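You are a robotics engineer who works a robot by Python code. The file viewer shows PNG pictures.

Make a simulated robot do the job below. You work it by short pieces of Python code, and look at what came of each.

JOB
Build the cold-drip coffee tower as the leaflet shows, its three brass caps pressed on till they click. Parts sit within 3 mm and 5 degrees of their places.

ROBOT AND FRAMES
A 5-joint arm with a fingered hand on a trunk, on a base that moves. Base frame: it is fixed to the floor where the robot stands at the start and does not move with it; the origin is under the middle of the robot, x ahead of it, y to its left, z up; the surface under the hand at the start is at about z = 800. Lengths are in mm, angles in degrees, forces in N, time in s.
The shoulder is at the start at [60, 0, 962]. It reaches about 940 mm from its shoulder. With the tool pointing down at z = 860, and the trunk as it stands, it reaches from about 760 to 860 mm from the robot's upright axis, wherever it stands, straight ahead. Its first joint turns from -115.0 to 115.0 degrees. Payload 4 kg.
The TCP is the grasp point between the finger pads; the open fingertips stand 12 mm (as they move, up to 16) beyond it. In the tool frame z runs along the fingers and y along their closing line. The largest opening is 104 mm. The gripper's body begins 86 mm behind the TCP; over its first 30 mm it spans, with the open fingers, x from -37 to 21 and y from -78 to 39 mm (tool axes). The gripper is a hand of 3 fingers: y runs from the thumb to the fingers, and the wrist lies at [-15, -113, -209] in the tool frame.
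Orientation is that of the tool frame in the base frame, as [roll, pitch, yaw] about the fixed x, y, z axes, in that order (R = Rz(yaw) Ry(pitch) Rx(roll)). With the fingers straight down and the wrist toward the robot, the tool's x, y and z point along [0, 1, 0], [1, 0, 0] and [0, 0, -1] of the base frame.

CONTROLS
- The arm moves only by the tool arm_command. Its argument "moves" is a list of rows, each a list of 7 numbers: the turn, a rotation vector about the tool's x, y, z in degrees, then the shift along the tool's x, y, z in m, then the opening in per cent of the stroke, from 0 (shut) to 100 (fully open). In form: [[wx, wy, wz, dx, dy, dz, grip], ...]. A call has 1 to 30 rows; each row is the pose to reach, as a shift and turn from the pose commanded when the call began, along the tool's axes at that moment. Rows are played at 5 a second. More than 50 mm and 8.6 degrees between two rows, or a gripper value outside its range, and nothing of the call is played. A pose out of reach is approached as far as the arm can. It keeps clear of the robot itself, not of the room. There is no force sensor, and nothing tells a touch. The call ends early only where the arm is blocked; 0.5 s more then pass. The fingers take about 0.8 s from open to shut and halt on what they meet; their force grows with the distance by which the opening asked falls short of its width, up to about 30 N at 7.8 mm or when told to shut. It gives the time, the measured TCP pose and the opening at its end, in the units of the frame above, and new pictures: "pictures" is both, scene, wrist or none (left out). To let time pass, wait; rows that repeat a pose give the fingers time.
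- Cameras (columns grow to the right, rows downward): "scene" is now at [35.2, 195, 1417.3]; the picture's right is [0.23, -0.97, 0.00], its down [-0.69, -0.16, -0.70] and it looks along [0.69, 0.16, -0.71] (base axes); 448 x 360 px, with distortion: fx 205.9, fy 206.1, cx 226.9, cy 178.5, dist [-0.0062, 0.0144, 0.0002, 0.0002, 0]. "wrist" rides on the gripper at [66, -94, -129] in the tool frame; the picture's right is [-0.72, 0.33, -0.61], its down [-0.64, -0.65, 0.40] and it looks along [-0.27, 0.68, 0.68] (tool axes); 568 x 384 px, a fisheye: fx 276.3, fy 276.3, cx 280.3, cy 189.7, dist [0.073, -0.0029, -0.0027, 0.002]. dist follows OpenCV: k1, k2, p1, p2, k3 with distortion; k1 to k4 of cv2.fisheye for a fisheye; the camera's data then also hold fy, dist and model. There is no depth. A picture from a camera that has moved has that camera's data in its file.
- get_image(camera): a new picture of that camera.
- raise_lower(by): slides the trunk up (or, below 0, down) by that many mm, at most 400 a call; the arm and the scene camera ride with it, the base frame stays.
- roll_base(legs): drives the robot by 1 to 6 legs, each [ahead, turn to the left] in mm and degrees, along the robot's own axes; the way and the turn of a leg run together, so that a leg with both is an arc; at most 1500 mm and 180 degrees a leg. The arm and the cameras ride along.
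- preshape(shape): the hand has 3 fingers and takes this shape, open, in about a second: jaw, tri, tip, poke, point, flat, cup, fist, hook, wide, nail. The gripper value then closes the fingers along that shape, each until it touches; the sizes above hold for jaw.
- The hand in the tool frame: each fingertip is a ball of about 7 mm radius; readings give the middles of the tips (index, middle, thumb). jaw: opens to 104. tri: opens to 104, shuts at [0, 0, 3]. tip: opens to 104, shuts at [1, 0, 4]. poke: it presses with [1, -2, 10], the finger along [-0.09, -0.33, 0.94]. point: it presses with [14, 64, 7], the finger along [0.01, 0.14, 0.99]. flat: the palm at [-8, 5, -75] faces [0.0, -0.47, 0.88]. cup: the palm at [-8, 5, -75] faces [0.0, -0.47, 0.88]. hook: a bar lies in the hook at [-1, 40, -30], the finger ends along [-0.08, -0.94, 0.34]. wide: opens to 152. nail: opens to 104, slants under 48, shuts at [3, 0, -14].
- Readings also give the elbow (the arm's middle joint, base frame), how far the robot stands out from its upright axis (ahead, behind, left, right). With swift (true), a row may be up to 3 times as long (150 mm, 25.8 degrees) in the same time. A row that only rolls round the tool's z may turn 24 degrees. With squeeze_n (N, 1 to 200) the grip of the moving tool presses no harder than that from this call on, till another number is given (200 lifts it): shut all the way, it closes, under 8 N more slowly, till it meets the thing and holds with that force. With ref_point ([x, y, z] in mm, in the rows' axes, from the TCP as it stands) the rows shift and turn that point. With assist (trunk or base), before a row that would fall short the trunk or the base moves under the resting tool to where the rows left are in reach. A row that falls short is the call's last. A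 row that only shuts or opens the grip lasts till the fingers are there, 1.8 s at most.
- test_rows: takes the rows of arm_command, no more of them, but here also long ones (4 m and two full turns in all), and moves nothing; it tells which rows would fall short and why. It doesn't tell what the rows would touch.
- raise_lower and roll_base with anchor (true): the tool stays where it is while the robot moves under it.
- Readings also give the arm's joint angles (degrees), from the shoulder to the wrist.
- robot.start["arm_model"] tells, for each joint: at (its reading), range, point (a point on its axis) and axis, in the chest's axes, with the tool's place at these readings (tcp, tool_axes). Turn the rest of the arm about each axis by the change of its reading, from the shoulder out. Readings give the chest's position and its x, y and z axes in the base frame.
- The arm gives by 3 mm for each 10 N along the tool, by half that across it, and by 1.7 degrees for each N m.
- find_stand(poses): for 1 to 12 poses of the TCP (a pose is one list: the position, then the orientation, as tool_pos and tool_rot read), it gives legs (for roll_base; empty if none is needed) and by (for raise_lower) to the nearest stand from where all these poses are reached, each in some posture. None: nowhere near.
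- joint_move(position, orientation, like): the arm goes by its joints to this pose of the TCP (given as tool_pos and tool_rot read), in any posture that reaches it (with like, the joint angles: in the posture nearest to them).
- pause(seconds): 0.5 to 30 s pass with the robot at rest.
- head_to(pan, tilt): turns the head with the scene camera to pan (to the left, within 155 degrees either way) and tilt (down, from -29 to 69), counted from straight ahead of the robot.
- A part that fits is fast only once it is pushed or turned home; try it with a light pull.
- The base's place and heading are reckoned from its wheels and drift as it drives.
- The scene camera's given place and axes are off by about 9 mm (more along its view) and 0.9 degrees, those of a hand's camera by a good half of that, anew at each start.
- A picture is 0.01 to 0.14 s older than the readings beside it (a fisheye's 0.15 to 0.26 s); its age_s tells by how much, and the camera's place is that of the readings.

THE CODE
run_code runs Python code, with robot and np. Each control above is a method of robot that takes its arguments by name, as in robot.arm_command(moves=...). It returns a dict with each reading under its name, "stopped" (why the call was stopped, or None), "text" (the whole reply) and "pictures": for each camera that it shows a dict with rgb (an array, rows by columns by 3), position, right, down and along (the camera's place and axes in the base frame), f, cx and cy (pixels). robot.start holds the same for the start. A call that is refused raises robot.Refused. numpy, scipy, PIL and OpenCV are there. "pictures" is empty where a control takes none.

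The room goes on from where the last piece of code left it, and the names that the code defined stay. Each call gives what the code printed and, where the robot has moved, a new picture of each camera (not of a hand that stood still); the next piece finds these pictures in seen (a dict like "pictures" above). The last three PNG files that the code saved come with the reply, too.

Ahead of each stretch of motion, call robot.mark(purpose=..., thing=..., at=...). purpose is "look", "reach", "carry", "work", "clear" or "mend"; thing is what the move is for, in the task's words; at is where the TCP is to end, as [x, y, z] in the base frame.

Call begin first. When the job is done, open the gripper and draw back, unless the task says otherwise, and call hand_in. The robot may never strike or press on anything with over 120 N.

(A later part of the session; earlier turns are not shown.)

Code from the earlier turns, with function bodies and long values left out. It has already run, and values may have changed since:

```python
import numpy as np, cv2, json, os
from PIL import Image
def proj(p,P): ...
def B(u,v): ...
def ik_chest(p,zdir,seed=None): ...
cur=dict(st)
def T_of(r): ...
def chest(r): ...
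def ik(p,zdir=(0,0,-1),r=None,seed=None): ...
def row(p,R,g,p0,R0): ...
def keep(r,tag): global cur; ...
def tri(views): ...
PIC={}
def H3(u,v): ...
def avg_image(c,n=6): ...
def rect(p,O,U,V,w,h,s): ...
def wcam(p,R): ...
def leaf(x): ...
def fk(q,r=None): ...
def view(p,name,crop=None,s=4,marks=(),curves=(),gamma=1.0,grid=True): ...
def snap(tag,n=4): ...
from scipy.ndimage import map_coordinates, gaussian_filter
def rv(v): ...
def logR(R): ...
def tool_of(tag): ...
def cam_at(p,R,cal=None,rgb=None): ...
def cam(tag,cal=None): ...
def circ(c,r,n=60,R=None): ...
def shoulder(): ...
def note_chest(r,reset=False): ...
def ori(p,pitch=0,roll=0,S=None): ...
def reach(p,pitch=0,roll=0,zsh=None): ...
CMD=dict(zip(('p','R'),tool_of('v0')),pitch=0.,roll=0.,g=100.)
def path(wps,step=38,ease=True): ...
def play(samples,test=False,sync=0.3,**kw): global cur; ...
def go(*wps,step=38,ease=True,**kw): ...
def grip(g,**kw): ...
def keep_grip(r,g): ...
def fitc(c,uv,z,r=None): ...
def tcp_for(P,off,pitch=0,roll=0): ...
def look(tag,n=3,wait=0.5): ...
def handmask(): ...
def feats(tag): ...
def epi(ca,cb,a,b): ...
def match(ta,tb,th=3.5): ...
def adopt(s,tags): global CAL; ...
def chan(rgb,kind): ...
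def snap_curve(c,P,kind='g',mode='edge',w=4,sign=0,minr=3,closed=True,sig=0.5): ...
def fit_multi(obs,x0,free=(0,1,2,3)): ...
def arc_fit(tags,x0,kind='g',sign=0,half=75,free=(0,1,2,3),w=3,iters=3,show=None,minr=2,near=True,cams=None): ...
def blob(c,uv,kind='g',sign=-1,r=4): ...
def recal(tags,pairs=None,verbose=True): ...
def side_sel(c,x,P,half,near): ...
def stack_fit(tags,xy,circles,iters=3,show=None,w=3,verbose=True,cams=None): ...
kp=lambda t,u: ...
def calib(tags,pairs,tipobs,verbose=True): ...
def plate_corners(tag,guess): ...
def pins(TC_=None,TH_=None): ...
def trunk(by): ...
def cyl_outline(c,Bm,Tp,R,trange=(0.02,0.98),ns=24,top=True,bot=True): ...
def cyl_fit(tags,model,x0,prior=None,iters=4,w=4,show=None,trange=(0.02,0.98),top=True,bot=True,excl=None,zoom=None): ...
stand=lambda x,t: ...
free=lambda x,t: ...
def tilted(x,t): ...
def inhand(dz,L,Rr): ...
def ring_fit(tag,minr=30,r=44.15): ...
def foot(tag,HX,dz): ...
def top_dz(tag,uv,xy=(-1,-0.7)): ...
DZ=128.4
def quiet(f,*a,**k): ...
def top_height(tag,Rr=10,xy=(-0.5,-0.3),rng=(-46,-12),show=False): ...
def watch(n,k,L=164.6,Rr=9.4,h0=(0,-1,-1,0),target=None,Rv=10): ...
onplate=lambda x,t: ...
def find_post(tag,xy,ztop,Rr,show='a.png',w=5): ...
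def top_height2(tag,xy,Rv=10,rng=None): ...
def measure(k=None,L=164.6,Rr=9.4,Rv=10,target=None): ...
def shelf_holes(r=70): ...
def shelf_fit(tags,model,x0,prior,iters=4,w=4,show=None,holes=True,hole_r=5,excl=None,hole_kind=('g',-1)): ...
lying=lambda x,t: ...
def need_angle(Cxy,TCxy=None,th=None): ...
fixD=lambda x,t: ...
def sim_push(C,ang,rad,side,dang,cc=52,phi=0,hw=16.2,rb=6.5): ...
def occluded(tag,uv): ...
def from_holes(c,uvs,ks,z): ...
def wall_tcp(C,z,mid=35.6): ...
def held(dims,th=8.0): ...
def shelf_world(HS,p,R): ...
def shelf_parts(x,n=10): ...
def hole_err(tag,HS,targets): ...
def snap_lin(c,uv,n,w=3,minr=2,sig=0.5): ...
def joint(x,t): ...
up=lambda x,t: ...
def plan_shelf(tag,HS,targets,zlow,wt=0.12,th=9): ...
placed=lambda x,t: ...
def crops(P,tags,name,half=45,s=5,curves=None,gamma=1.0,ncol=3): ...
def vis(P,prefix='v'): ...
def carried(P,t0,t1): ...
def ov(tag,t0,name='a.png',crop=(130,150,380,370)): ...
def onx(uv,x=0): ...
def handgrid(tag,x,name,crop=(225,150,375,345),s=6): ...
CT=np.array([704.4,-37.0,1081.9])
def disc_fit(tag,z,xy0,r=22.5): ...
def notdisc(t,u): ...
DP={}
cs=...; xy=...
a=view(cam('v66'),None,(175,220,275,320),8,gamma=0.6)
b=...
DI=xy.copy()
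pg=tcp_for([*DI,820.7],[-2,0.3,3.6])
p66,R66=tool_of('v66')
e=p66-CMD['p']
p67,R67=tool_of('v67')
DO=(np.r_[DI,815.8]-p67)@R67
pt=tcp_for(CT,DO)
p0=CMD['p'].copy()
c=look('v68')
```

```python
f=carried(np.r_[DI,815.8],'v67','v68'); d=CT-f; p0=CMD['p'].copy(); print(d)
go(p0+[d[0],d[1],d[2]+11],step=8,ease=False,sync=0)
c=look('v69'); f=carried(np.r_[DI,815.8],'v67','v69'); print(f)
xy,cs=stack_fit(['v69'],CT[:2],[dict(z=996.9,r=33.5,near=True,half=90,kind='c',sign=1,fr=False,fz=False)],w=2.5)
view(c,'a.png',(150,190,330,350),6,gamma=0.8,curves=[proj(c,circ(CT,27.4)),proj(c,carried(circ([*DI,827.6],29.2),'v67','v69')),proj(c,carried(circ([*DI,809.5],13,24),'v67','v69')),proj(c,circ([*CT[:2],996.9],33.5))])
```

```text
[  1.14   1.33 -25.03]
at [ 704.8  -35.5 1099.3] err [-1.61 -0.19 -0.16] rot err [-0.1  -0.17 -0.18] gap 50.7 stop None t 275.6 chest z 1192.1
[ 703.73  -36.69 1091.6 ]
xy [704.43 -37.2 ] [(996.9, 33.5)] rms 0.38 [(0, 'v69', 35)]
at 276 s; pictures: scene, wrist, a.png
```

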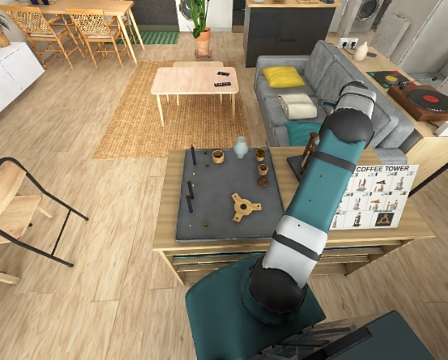

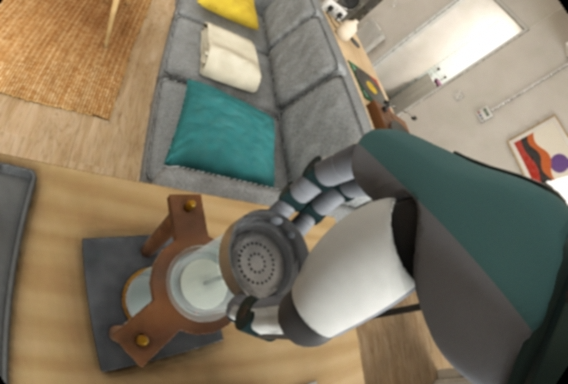

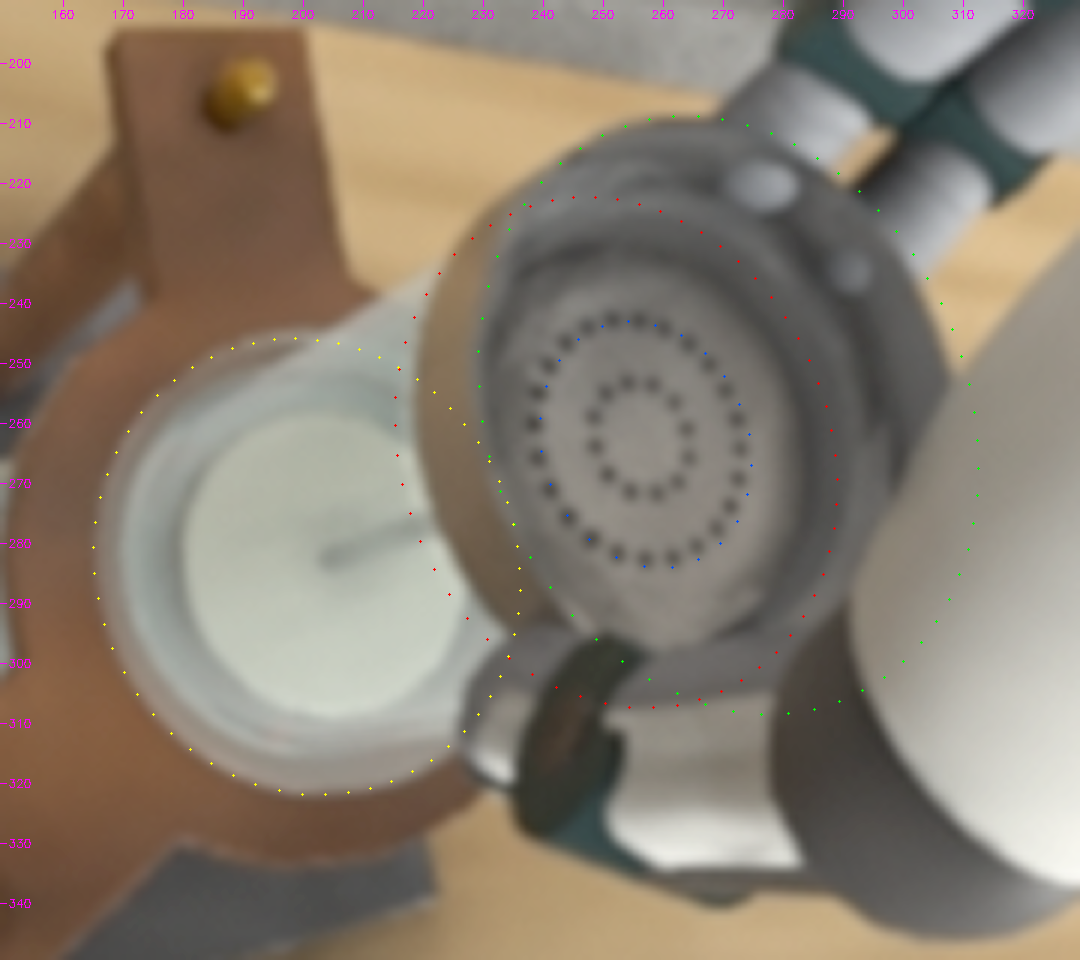

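```python
p0=CMD['p'].copy()
go(p0+[0.2,-0.7,-10.5],step=3,ease=False,sync=0)
c=look('v70'); f=carried(np.r_[DI,815.8],'v67','v70'); print(f,cur['fingertips'])
view(c,'a.png',(150,190,330,350),6,gamma=0.8,curves=[proj(c,circ(CT,27.4)),proj(c,carried(circ([*DI,827.6],29.2),'v67','v70')),proj(c,carried(circ([*DI,809.5],13,24),'v67','v70')),proj(c,circ([*CT[:2],996.9],33.5))])
```

```text
at [ 705.8  -36.  1091.3] err [-0.81  0.01  2.34] rot err [-0.16 -0.26 -0.14] gap 50.5 stop None t 277.2 chest z 1192.1
[ 704.11  -36.32 1083.73] [[6.5, 31.7, 3.7], [-10.2, 31.7, 4.0], [0.3, -33.9, 3.2]]
at 278 s; pictures: scene, wrist, a.png
```

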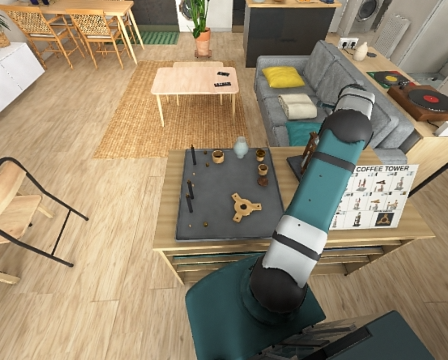

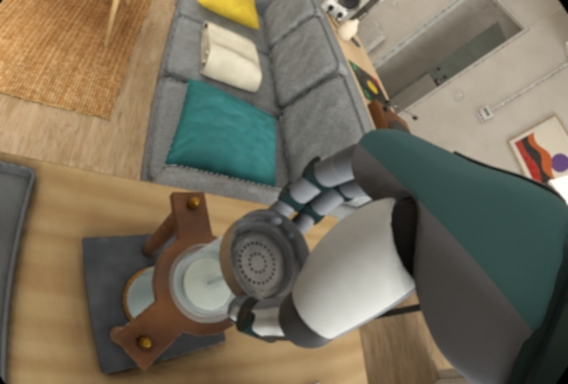

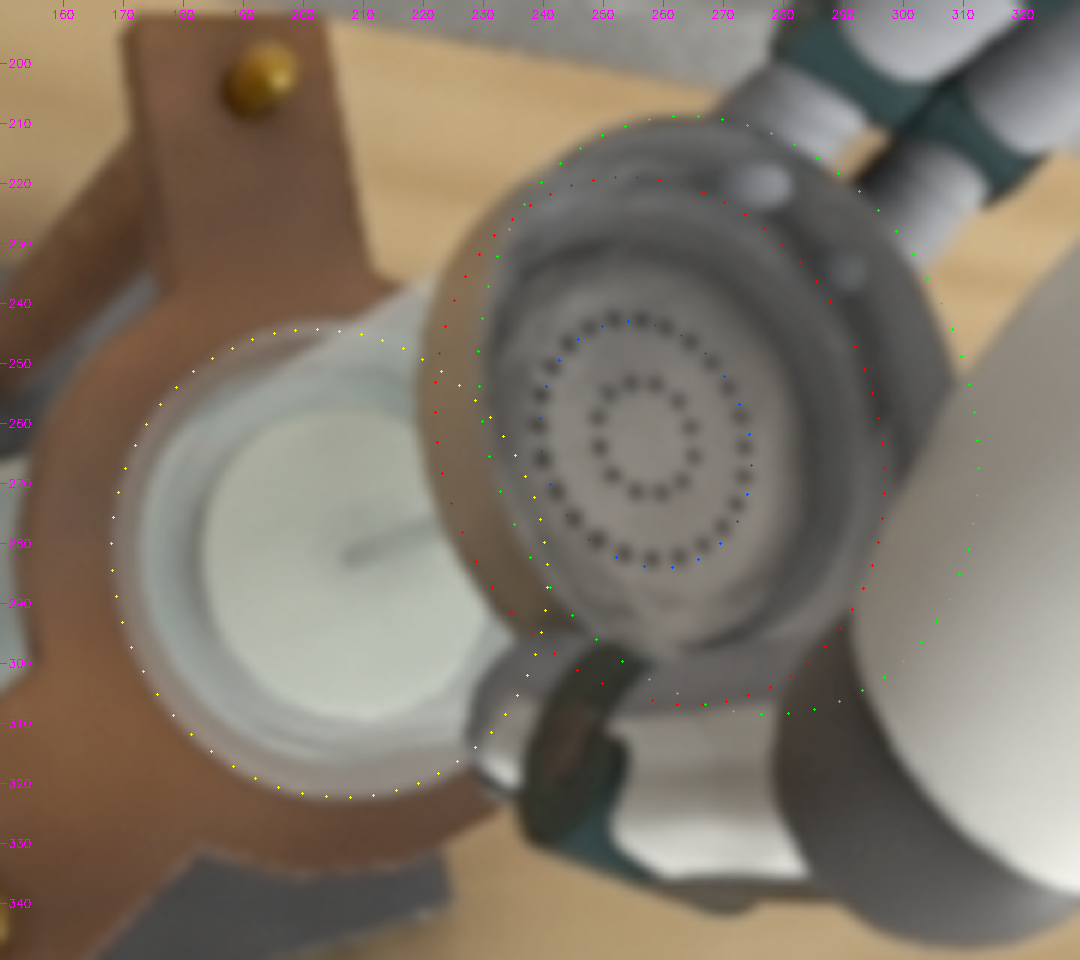

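```python
p0=CMD['p'].copy()
robot.mark(purpose='clear',thing='perforated metal dish',at=(p0+[0,0,50]).tolist())
go(dict(p=p0+[0,0,1.5],g=58),dict(p=p0+[0,0,2],g=68),step=1.0,ease=False,sync=0,squeeze_n=200)
go(dict(p=p0+[0,0,50],g=68),sync=0.15)
c=look('v71')
xy,cs=stack_fit(['v71'],CT[:2],[dict(z=1095,r=29.2,near=False,half=100,kind='y',sign=-1,fr=False),dict(z=996.9,r=33.5,near=True,half=90,kind='c',sign=1,fr=False,fz=False)],w=2.5)
view(c,'a.png',(130,190,310,350),6,gamma=0.8,curves=[proj(c,circ([*CT[:2],1095.5],29.2)),proj(c,circ([*CT[:2],1077.5],13,24)),proj(c,circ([*CT[:2],996.9],33.5))])
```

```text
at [ 706.7  -35.4 1091.4] err [0.09 0.61 0.44] rot err [-0.02 -0.22  0.06] gap 68.5 stop None t 278.6 chest z 1192.0
at [ 705.8  -36.3 1138.4] err [-0.81 -0.29 -0.56] rot err [-0.29 -0.29 -0.04] gap 70.4 stop None t 279.7 chest z 1192.1
xy [705.59 -36.33] [(1094.6, 29.2), (996.9, 33.5)] rms 0.48 [(0, 'v71', 35), (1, 'v71', 35)]
at 280 s; pictures: scene, wrist, a.png
```

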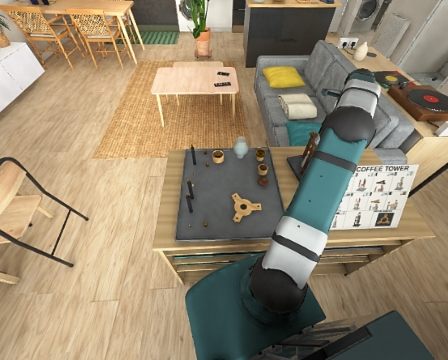

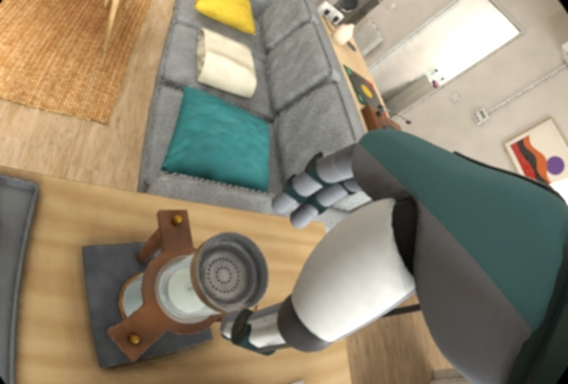

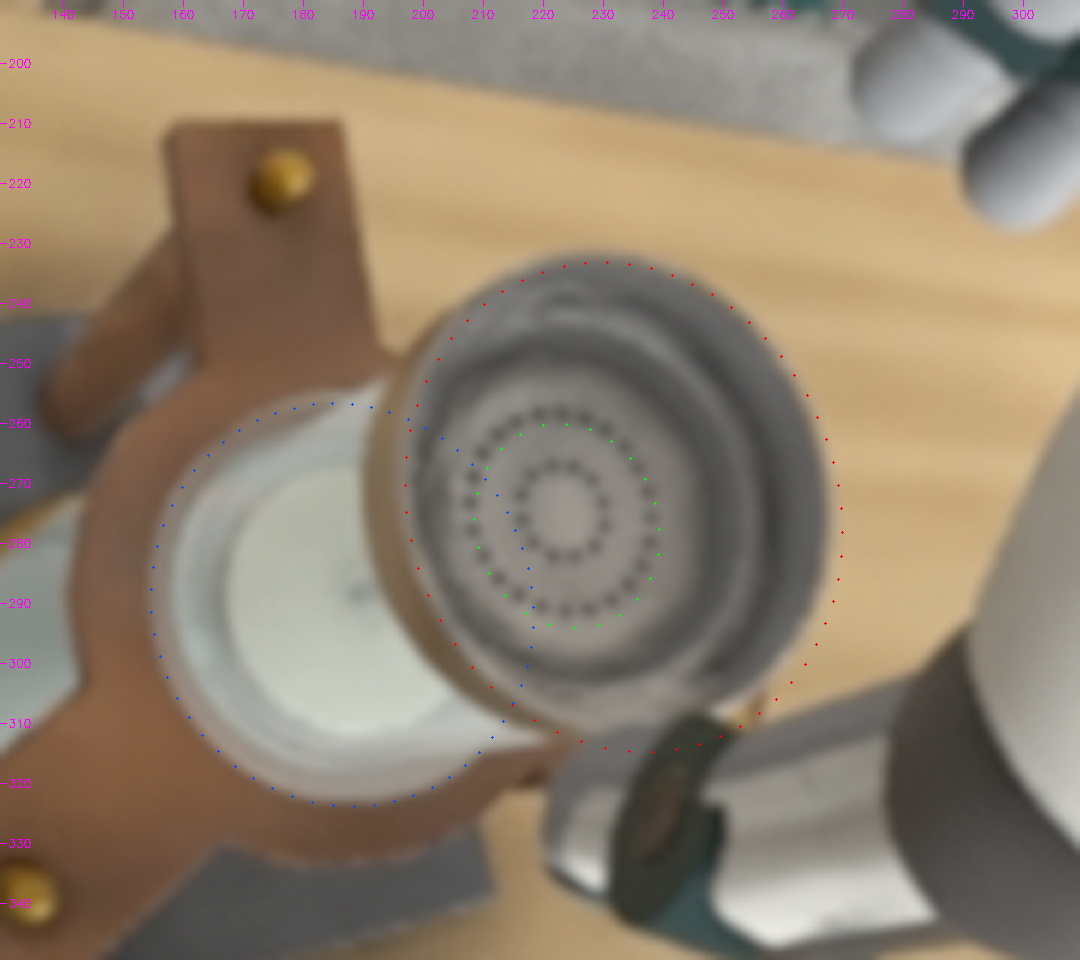

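```python
def hull_excl(shapes):
    def ex(t,u):
        c=cam(t); o=np.zeros(len(u),bool)
        for P in (shapes(t) if callable(shapes) else shapes):
            poly=cv2.convexHull(proj(c,P).astype(np.float32))
            o|=np.array([cv2.pointPolygonTest(poly,(float(a),float(b)),True)>-2.5 for a,b in u])
        return o
    return ex
GLASS=[np.vstack([circ([704.5,-37,997],34),circ([704.5,-37,1002],34)]),np.vstack([circ([704.5,-37,997],28),circ([705,-36.5,1082],29.5),circ([705,-36.5,1096],29.5)])]
PINS=[];SHF={}
for t in ['v57','v58','v64','v65','v68','v69','v71']:
    x=quiet(shelf_fit,[t],placed,[704.6,-35.8,997.6,11.8,0,0],np.array([3,3,0.01,2,0.01,0.01]),holes=False,excl=hull_excl(GLASS),w=3); SHF[t]=x
    out=[]
    for k,q in enumerate(pins(x[:2],x[3])):
        u=proj(cam(t),np.array([[*q,1003]]))
        if occluded(t,u)[0] or hull_excl(GLASS)(t,u)[0] or u[0,1]>375: out.append(None); continue
        y=quiet(cyl_fit,[t],lambda y,t:(np.r_[y[:2],997.6],np.r_[y[:2],1008],4.0),q,prior=np.array([3,3]),w=2.5,top=True)
        out.append((y-q).round(1).tolist())
    print(t,x[:4].round(2),out)
c=cam('v64'); x=SHF['v64']
crops([*pins(x[:2],x[3])[0],1003],['v57','v64','v69'],'a.png',half=22,s=12,curves=[circ([*pins(x[:2],x[3])[0],997.6],4,16),circ([*pins(x[:2],x[3])[0],1010],4,16)],gamma=0.7)
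```

```text
v57 [704.24 -35.75 997.6   12.24] [[-0.3, 0.2], [0.5, -1.9], None]
v58 [704.22 -35.69 997.6   12.03] [[0.3, 0.5], [0.4, -1.8], None]
v64 [704.4  -36.25 997.6   12.1 ] [[-0.0, 0.4], [0.4, -1.9], None]
v65 [703.39 -36.18 997.6   12.21] [[0.4, 0.7], [-0.7, 1.1], [0.6, 0.3]]
v68 [704.99 -36.33 997.6   12.05] [[-0.1, -0.1], [-0.0, -1.9], None]
v69 [704.39 -35.54 997.6   12.04] [[-0.3, 0.3], [-0.5, -1.4], None]
v71 [704.97 -35.12 997.6   12.07] [[-0.1, 0.4], [0.0, -3.0], None]
at 280 s; pictures: a.png
```

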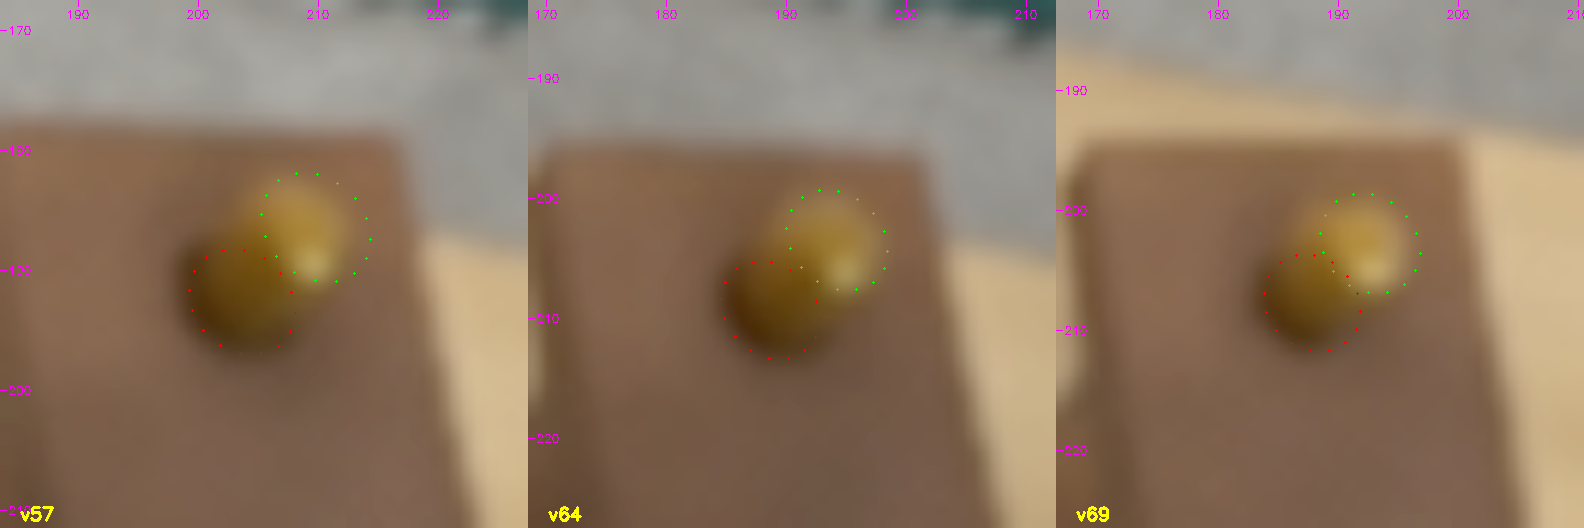

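```python
SC=np.array([704.4,-35.85]); STH=12.1; PN=pins(SC,STH); PN[0]=PN[0]+[0,0.35]; print(PN)
RD=8.2; LD=123.7; ZT_D=932.3
POFF=np.array([0.3,-0.2,0])
def reach_post(nm,via,tag):
    pg=tcp_for([*DP[nm],ZT_D-18],POFF)
    robot.mark(purpose='reach',thing='dark post',at=pg.tolist())
    go(*via,dict(p=pg+[0,-4,95],g=42,pitch=0,roll=0),dict(p=pg,g=40),sync=0.15)
    c=look(tag); x=cyl_fit([tag],lambda x,t:(np.r_[x[:2],808.6],np.r_[x[2:4],ZT_D],RD),np.r_[DP[nm],DP[nm]],prior=np.array([3,3,1,1]),w=3,top=False,trange=(0.02,0.98))
    p,R=tool_of(tag); print('foot, top in tool',(np.r_[x[:2],808.6]-p)@R,(np.r_[x[2:],ZT_D]-p)@R, 'prior',(np.r_[DP[nm],ZT_D]-p)@R)
    view(c,'a.png',(170,180,340,340),6,gamma=0.7,curves=[proj(c,circ([*DP[nm],ZT_D],RD,24)),proj(c,circ([*DP[nm],808.6],RD,24)),proj(c,circ([*DP[nm],ZT_D+21],4,16))])
reach_post('A',[dict(p=[690,70,1145],g=60),dict(p=[560,470,1060],g=45)],'v72')
```

```text
[array([772.84, -20.83]), array([657.47,  16.09]), array([ 682.89, -102.46])]
at [520.8 591.5 915.5] err [-0.12 -0.06  1.2 ] rot err [ 0.04  0.13 -0.1 ] gap 41.7 stop None t 285.3 chest z 1192.1
fit [520.04 591.07 521.56 590.74] rms 0.33 [24, 23, 20]
foot, top in tool [  0.68  -0.54 106.46] [ -0.23   0.62 -17.24] prior [  1.1    0.23 -17.24]
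at 286 s; pictures: scene, wrist, a.png
```

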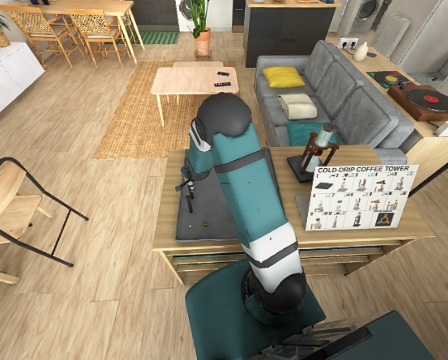

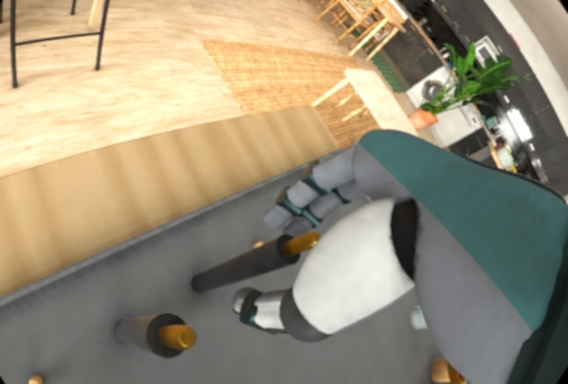

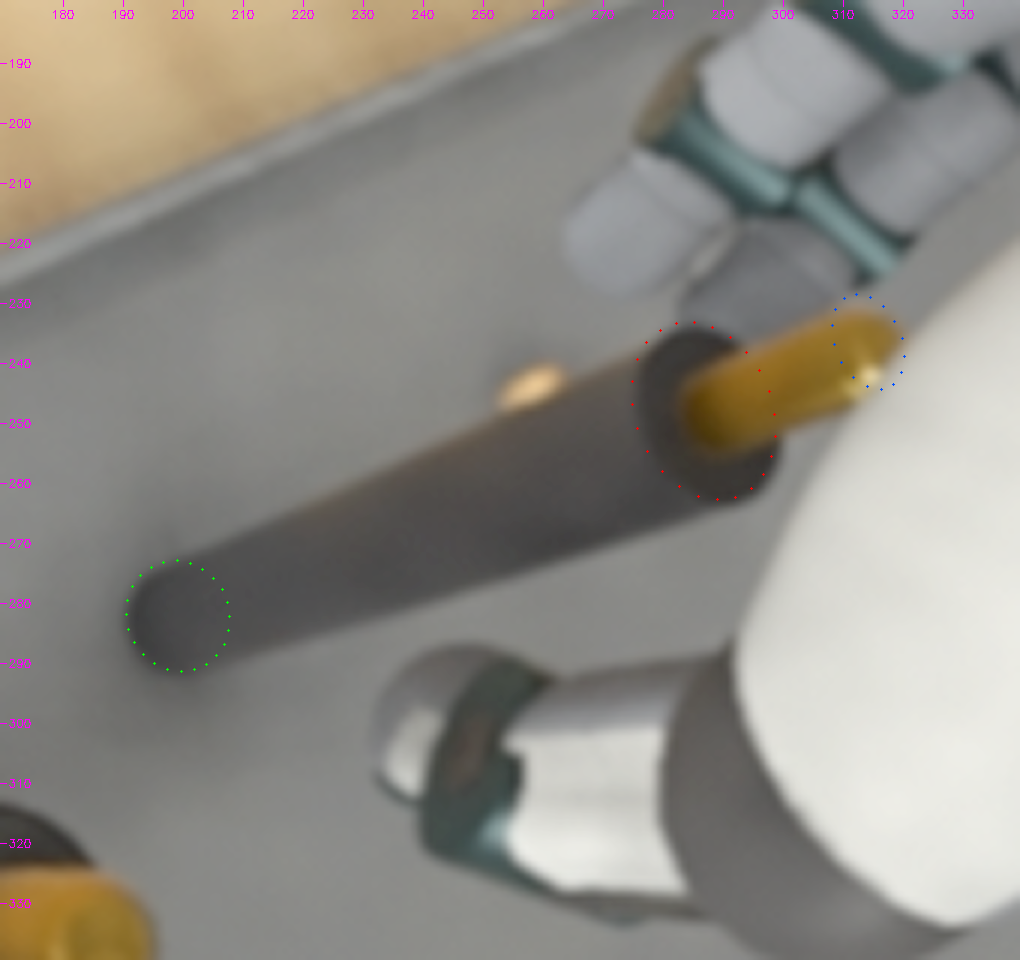

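```python
def post_in_hand(tag,h0=(0.5,0,0,0),dz0=106.5,show='a.png'):
    "foot xy, top xy, foot z in the tool frame"
    ct=cam_at(np.zeros(3),np.eye(3),rgb=PIC[tag]['wrist']['rgb'])
    def m(x,t):
        p,R=tool_of(t); return p+R@np.r_[x[:2],x[4]],p+R@np.r_[x[2:4],x[4]-LD],RD
    h=quiet(cyl_fit,[tag],m,np.r_[h0,dz0],prior=np.array([10,10,1.0,1.0,0.01]),top=False,trange=(0.02,0.78),w=5)
    # top face: its near edge against the lighter side wall and its far edge
    I=gaussian_filter(ct['rgb'].astype(float).mean(2),0.5); best=[]
    d=ct['position'][:2]-h[2:4]; a0=np.arctan2(d[1],d[0]); th=a0+np.radians(np.linspace(-40,50,14)); zs=np.arange(dz0-LD-7,dz0-LD+7,0.2); prof=[]
    for z in zs:
        q=proj(ct,np.c_[h[2]+RD*np.cos(th),h[3]+RD*np.sin(th),np.full(len(th),z)]); prof.append(map_coordinates(I,[q[:,1],q[:,0]],order=1).mean())
    g=np.gradient(gaussian_filter(np.array(prof),2),zs); lo=zs>dz0-LD-4; k=np.argmax(np.where(lo,g,-9)); 
    print(tag,'in hand',h.round(2),'top edge z',zs[k].round(1),'strength',g[k].round(1))
    if show: view(ct,show,(170,180,340,340),6,gamma=0.7,curves=[proj(ct,circ([*h[2:4],h[4]-LD],RD,24)),proj(ct,circ([*h[:2],h[4]],RD,24))])
    return h,zs[k]
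post_in_hand('v72',show=None)
r=grip(9,squeeze_n=7)
robot.mark(purpose='carry',thing='dark post',at=[*PN[0],1103])
p0=CMD['p'].copy()
go(p0+[0,0,45],step=14,sync=0.15)
c=look('v73'); print(cur['fingertips'])
h,zt=post_in_hand('v73')
```

```text
v72 in hand [  0.68  -0.55  -0.38   0.85 106.5 ] top edge z -16.0 strength 5.5
gap 12.9 tips [[6.3, 12.0, 3.9], [-11.4, 10.9, 3.2], [-0.1, -14.0, 3.1]] pos [520.5, 591.5, 915.2] [180.0, -0.1, 117.4] None
at [521.4 591.6 959.1] err [ 0.5   0.05 -0.38] rot err [-0.05  0.09 -0.1 ] gap 10.8 stop None t 288.7 chest z 1192.1
[[6.3, 12.0, 3.9], [-11.0, 10.0, 3.2], [-0.7, -14.1, 2.2]]
v73 in hand [  1.78  -3.04  -0.52   0.38 106.5 ] top edge z -18.2 strength 4.5
at 289 s; pictures: scene, wrist, a.png
```

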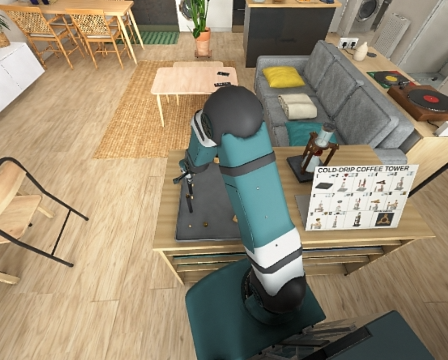

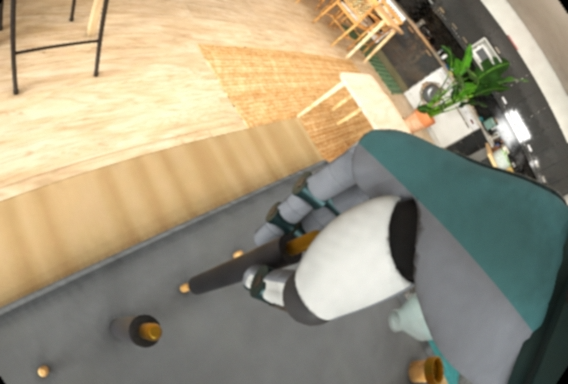

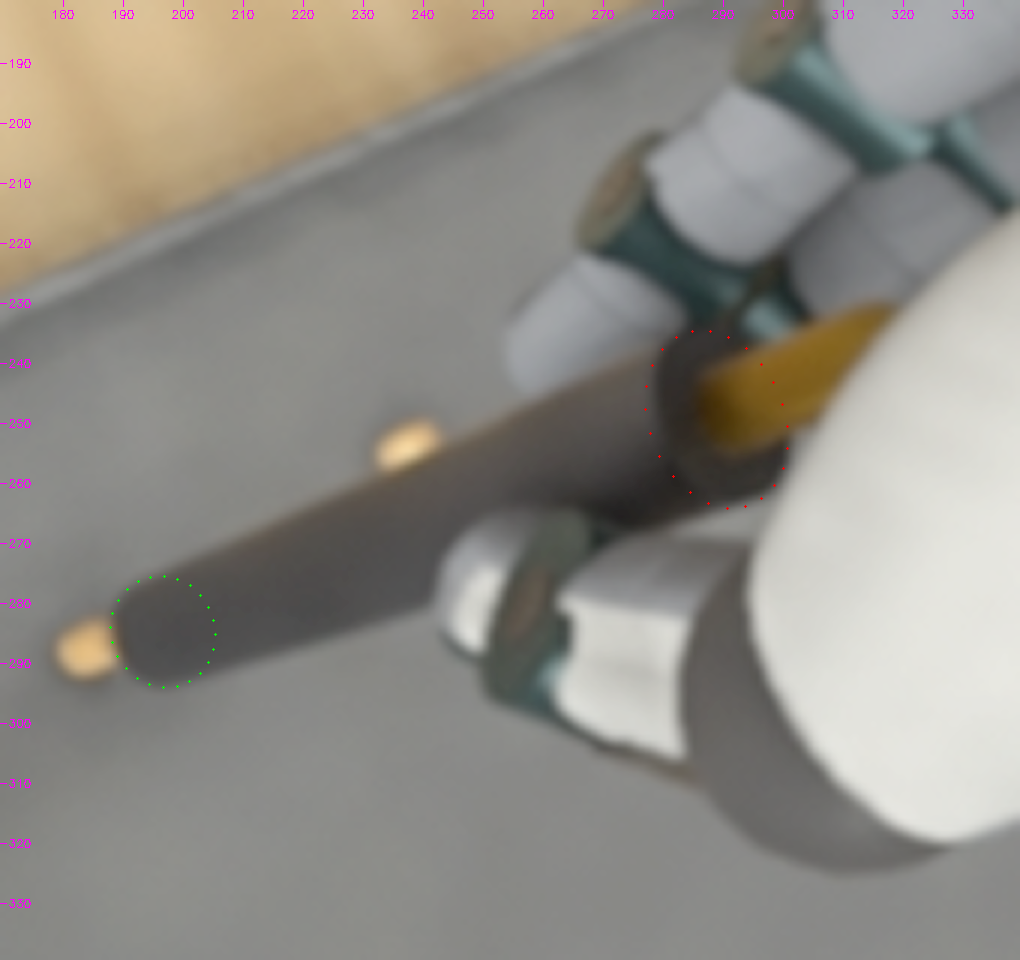

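```python
def dmeasure(k,tag=None,show='a.png',dz=None,stand=()):
    global DZ,HH
    tag=tag or f'w{len(PIC)}'; c=look(tag,n=2)
    h,zt=quiet(post_in_hand,tag,(HH[0],HH[1],HH[2],HH[3]),DZ,show=None)
    d=zt+122.5 if dz is None else dz
    h,_=quiet(post_in_hand,tag,h[:4],d,show=None); DZ=d; HH=h
    p,R=tool_of(tag); b=p+R@np.r_[h[:2],d]; tp=p+R@np.r_[h[2:4],d-LD]
    sh=GLASS+[np.vstack([circ(b,9),circ(tp,9)])]+[np.vstack([circ([*PN[j],997],9),circ([*PN[j],1145],9)]) for j in stand]
    x=quiet(shelf_fit,[tag],placed,[*SC,997.6,STH,0,0],np.array([2,2,0.01,0.15,0.01,0.01]),holes=False,excl=hull_excl(sh),w=3)
    pin=pins(x[:2],x[3])[k]+PO[k]
    print(tag,'top',round(zt,1),'in hand',h[:4].round(2),'foot',b.round(2),'shelf',x[:4].round(2),shelf_fit.sd[:2].round(2),'need',(pin-b[:2]).round(2),'gap',cur['finger_gap'])
    if show:
        m=proj(c,b[None])[0]; view(c,show,(m[0]-45,m[1]-45,m[0]+45,m[1]+45),9,gamma=0.7,curves=[proj(c,circ(b,RD,24)),proj(c,circ([*pin,997.6],4,16)),proj(c,circ([*pin,997.6],RD,24))])
    return pin-b[:2],b,tp,pin
PO=[np.array([0,0.35]),np.zeros(2),np.zeros(2)]
DZ=zt+122.5; HH,_=post_in_hand('v73',h[:4],DZ,show=None)
pt=tcp_for([*PN[0],1015],[HH[0],HH[1],DZ]); print(pt,reach(pt))
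go(CMD['p']+[8,-12,75],[700,350,1130],pt+[0,110,30],pt+[0,10,16],pt,sync=0.15)
need,b,tp,pin=dmeasure(0)
```

```text
v73 in hand [  2.3   -3.71  -0.94   0.89 104.3 ] top edge z -17.4 strength 4.4
[ 775.05  -24.6  1119.3 ] 699.241502350684
at [ 774.   -24.  1119.4] err [-1.05  0.6   0.1 ] rot err [-0.05 -0.09  0.12] gap 9.1 stop None t 294.4 chest z 1193.5
w123 top -19.6 in hand [ 3.66 -0.09 -2.41  1.12] foot [ 776.49  -21.06 1016.23] shelf [704.08 -35.52 997.6   12.07] [0.14 0.12] need [-3.96  0.53] gap 10.7
at 295 s; pictures: scene, wrist, a.png
```

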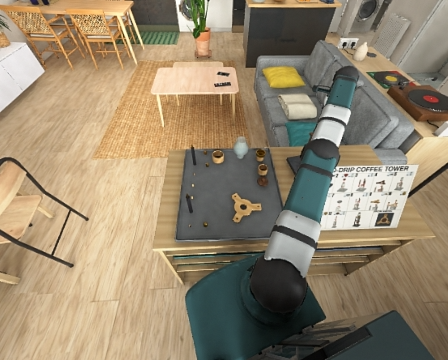

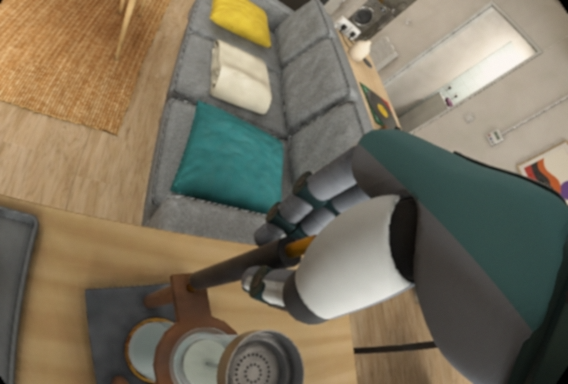

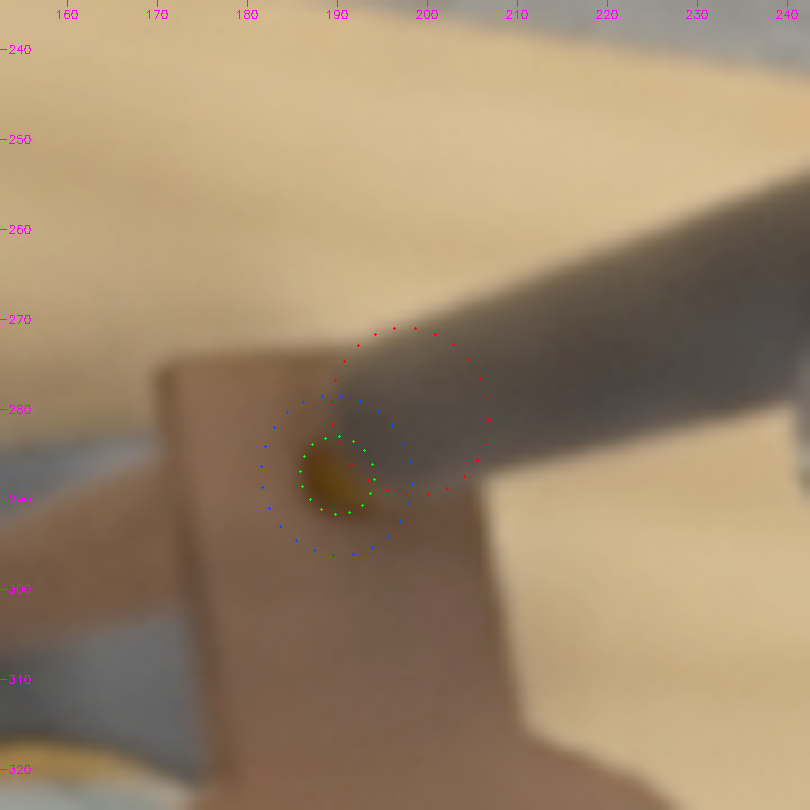

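```python
ims=[]
for t in ['v72','v73','w123']:
    ct=cam_at(np.zeros(3),np.eye(3),rgb=PIC[t]['wrist']['rgb'])
    ims.append(view(ct,None,(235,210,325,300),7,gamma=0.6,curves=[proj(ct,circ([0.3,0,-17],RD,24)),proj(ct,np.array(PIC[t]['r']['fingertips']))])); print(PIC[t]['r']['fingertips'])
Image.fromarray(np.hstack(ims)).save('a.png')
```

```text
[[6.1, 28.0, 3.8], [-11.4, 27.8, 3.1], [-0.5, -28.9, 3.7]]
[[6.3, 12.0, 3.9], [-11.0, 10.0, 3.2], [-0.7, -14.1, 2.2]]
[[6.3, 12.0, 3.9], [-11.1, 10.1, 3.1], [-0.7, -14.7, 2.4]]
at 295 s; pictures: a.png
```

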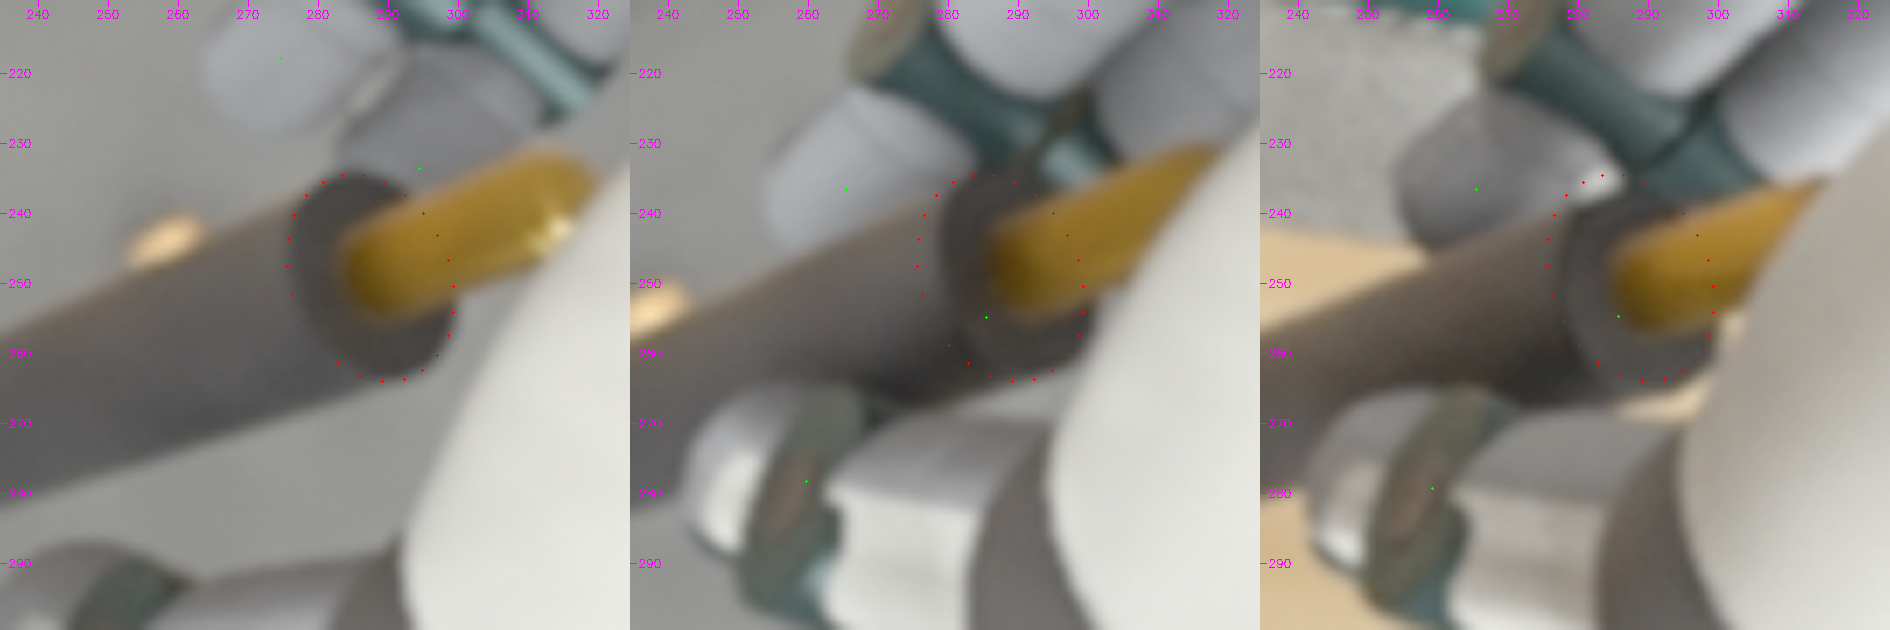

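```python
def pin_base(tag,g=(-1.2,-0.3),lean=(0,0),z0=-17.5):
    "height of the wood top, taking the axis to pass near g at the fingertips; uses the brass pin's foot"
    ct=cam_at(np.zeros(3),np.eye(3),rgb=PIC[tag]['wrist']['rgb']); f=ct['rgb'].astype(float); I=gaussian_filter((f[...,0]-f[...,2])/(f[...,0]+f[...,2]+20),0.4)
    xy=np.array(g)+np.array(lean)*(z0-3.5); d=ct['position'][:2]-xy; a0=np.arctan2(d[1],d[0]); th=a0+np.radians(np.linspace(-35,35,11)); zs=np.arange(z0-9,z0+9,0.2); prof=[]
    for z in zs:
        q=proj(ct,np.c_[xy[0]+4*np.cos(th),xy[1]+4*np.sin(th),np.full(len(th),z)]); prof.append(map_coordinates(I,[q[:,1],q[:,0]],order=1).mean())
    gr=np.gradient(gaussian_filter(np.array(prof),2),zs); k=np.argmin(gr); return zs[k]
z72=pin_base('v72',g=(0.4,0.3)); print(z72)
def dstate(tag,h0,dz):
    def m(x,t):
        p,R=tool_of(t); b=np.r_[x[:2],x[4]]; g=np.r_[x[2:4],3.5]; a=(g-b)/np.linalg.norm(g-b); return p+R@b,p+R@(b+a*LD),RD
    for i in range(2):
        h=quiet(cyl_fit,[tag],m,np.r_[h0[:2],GP,dz],prior=np.array([10,10,0.5,0.5,0.01]),top=False,trange=(0.02,0.78),w=5 if i==0 else 2.5); h0=h
        lean=(h[:2]-h[2:4])/(dz-3.5); dz=106.5+pin_base(tag,h[2:4],lean)-z72
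    return h,m
GP=np.array([-0.8,-0.3])
for t in ['v73','w123']: print(t,dstate(t,[2,-2],105.5)[0].round(2))
def dmeasure(k,tag=None,show='a.png',stand=(),wait=0.5):
    global DZ,HH
    if tag is None: tag=f'w{len(PIC)}'; look(tag,n=2,wait=wait)
    c=cam(tag); h,m=dstate(tag,HH,DZ); HH=h; DZ=h[4]; b,tp,_=m(h,tag)
    sh=GLASS+[np.vstack([circ(b,9),circ(tp,9)])]+[np.vstack([circ([*PN[j],997],9),circ([*PN[j],1145],9)]) for j in stand]
    x=quiet(shelf_fit,[tag],placed,[*SC,997.6,STH,0,0],np.array([2,2,0.01,0.15,0.01,0.01]),holes=False,excl=hull_excl(sh),w=3)
    pin=pins(x[:2],x[3])[k]+PO[k]
    print(tag,'in hand',h.round(2),'foot',b.round(2),'top',tp.round(1),'shelf',x[:4].round(2),'need',(pin-b[:2]).round(2),'gap',cur['finger_gap'])
    if show:
        m=proj(c,b[None])[0]; view(c,show,(m[0]-45,m[1]-45,m[0]+45,m[1]+45),9,gamma=0.7,curves=[proj(c,circ(b,RD,24)),proj(c,circ([*pin,997.6],4,16)),proj(c,circ([*pin,997.6],RD,24))])
    return pin-b[:2],b,tp,pin
need,b,tp,pin=dmeasure(0,'w123')
```

```text
-18.10000000000003
v73 [  1.95  -3.22  -0.45   0.16 105.9 ]
w123 [  2.77   1.3   -0.64   0.05 106.9 ]
w123 in hand [  2.72   1.37  -0.64   0.05 107.1 ] foot [ 777.36  -22.58 1012.04] top [ 773.8  -25.1 1135.7] shelf [704.08 -35.52 997.6   12.07] need [-4.83  2.05] gap 10.7
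at 295 s; pictures: a.png
```

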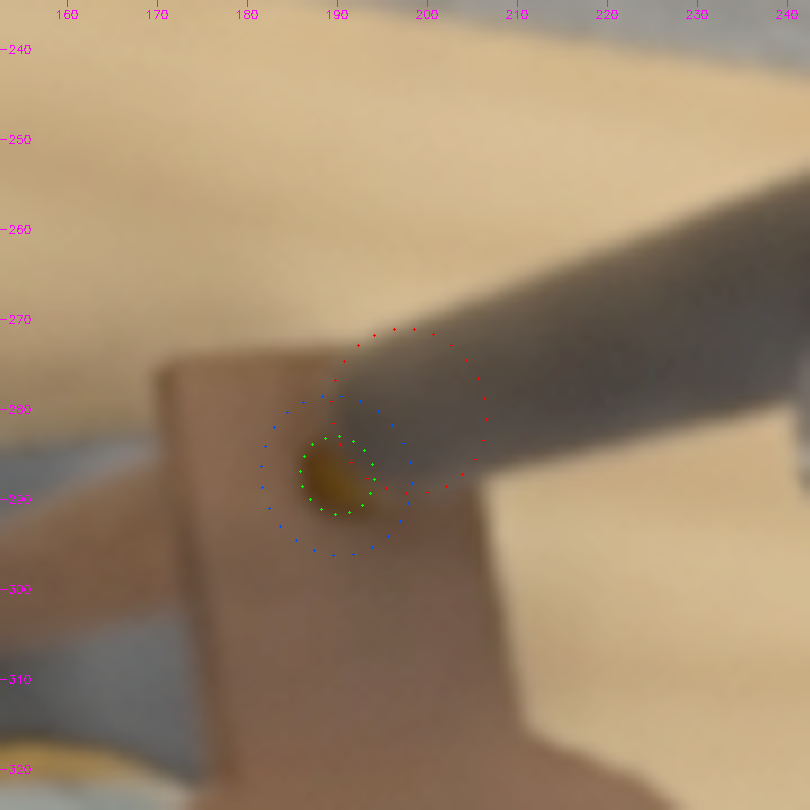

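```python
go(CMD['p']+[need[0],need[1],-0.5],step=3,ease=False,sync=0)
need,b,tp,pin=dmeasure(0)
```

```text
at [ 770.9  -21.6 1118.1] err [ 0.83  0.86 -0.71] rot err [-0.09 -0.18  0.16] gap 8.4 stop None t 296.0 chest z 1191.8
w124 in hand [  1.44   3.6   -1.09  -0.52 104.9 ] foot [ 774.79  -22.27 1013.64] top [ 768.5  -22.5 1137.2] shelf [704.16 -35.37 997.6   12.11] need [-2.19  1.94] gap 9.7
at 296 s; pictures: scene, wrist, a.png
```

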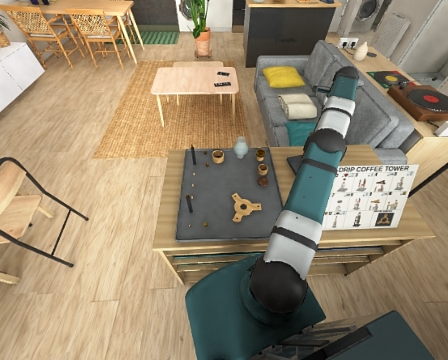

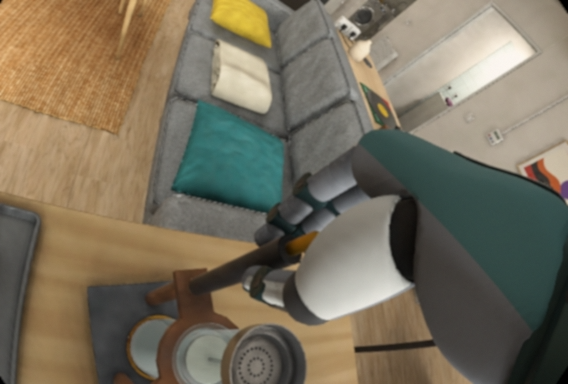

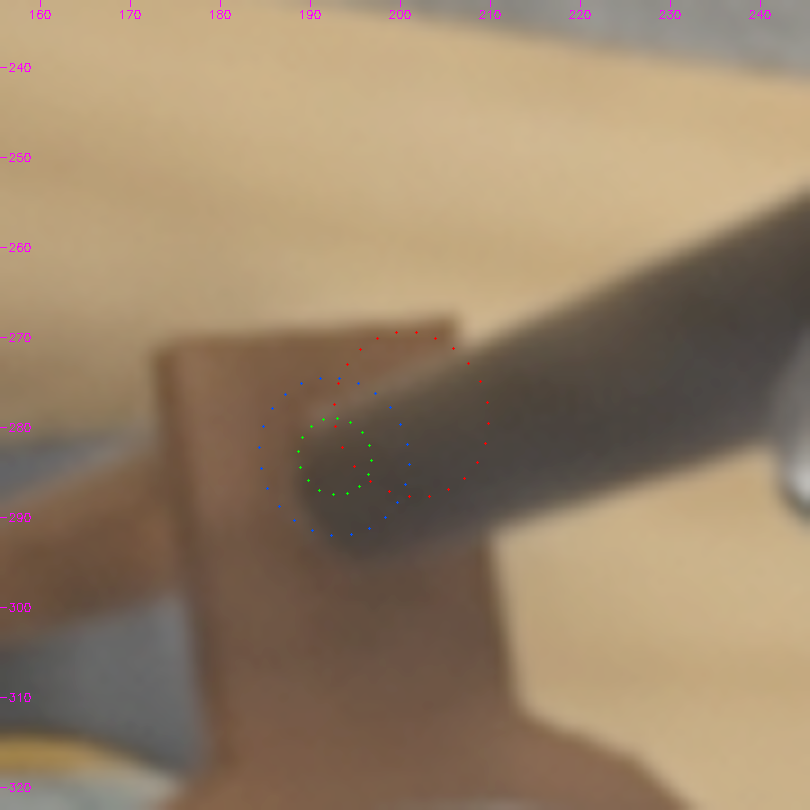

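```python
import time
def coarse_foot(rgb,dz,g=(-0.8,-0.3)):
    "grid search of the foot by outline contrast"
    ct=cam_at(np.zeros(3),np.eye(3)); f=gaussian_filter(rgb.astype(float),(0.6,0.6,0)); best=[]
    xs=np.arange(-10,10.1,1.0); ys=np.arange(-12,12.1,1.0); S=np.zeros((len(xs),len(ys)))
    for i,x in enumerate(xs):
        for j,y in enumerate(ys):
            b=np.r_[x,y,dz]; t=np.r_[g,3.5]
            A=np.vstack(cyl_outline(ct,b,t,RD-1.2,trange=(0,0.45),ns=10,top=False)); B=np.vstack(cyl_outline(ct,b+[0,0,0.0],t,RD+1.4,trange=(0,0.45),ns=10,top=False))
            qa,qb=proj(ct,A),proj(ct,B)
            va=f[np.round(qa[:,1]).astype(int),np.round(qa[:,0]).astype(int),0]; vb=f[np.round(qb[:,1]).astype(int),np.round(qb[:,0]).astype(int),0]
            S[i,j]=np.mean(np.log(vb+5)-np.log(va+5))
    i,j=np.unravel_index(np.argmax(S),S.shape); return np.array([xs[i],ys[j]])
fr=[]
for i in range(8):
    r=robot.get_image(camera='wrist'); fr.append((r['taken'] if 'taken' in r else None,r['pictures']['wrist']['rgb']))
ims=[]
for t,rgb in fr:
    ct=cam_at(np.zeros(3),np.eye(3),rgb=rgb); ims.append(view(ct,None,(175,255,235,305),6,gamma=0.7))
Image.fromarray(np.vstack([np.hstack(ims[:4]),np.hstack(ims[4:])])).save('a.png')
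for t,rgb in fr: print(t,coarse_foot(rgb,106.5))
```

```text
[-8.  8.]
 [-9.  9.]
 [-8.  8.]
 [-8.  8.]
 [-8.  8.]
 [-8.  8.]
 [-9.  9.]
 [-9.  9.]
at 296 s; pictures: a.png
```

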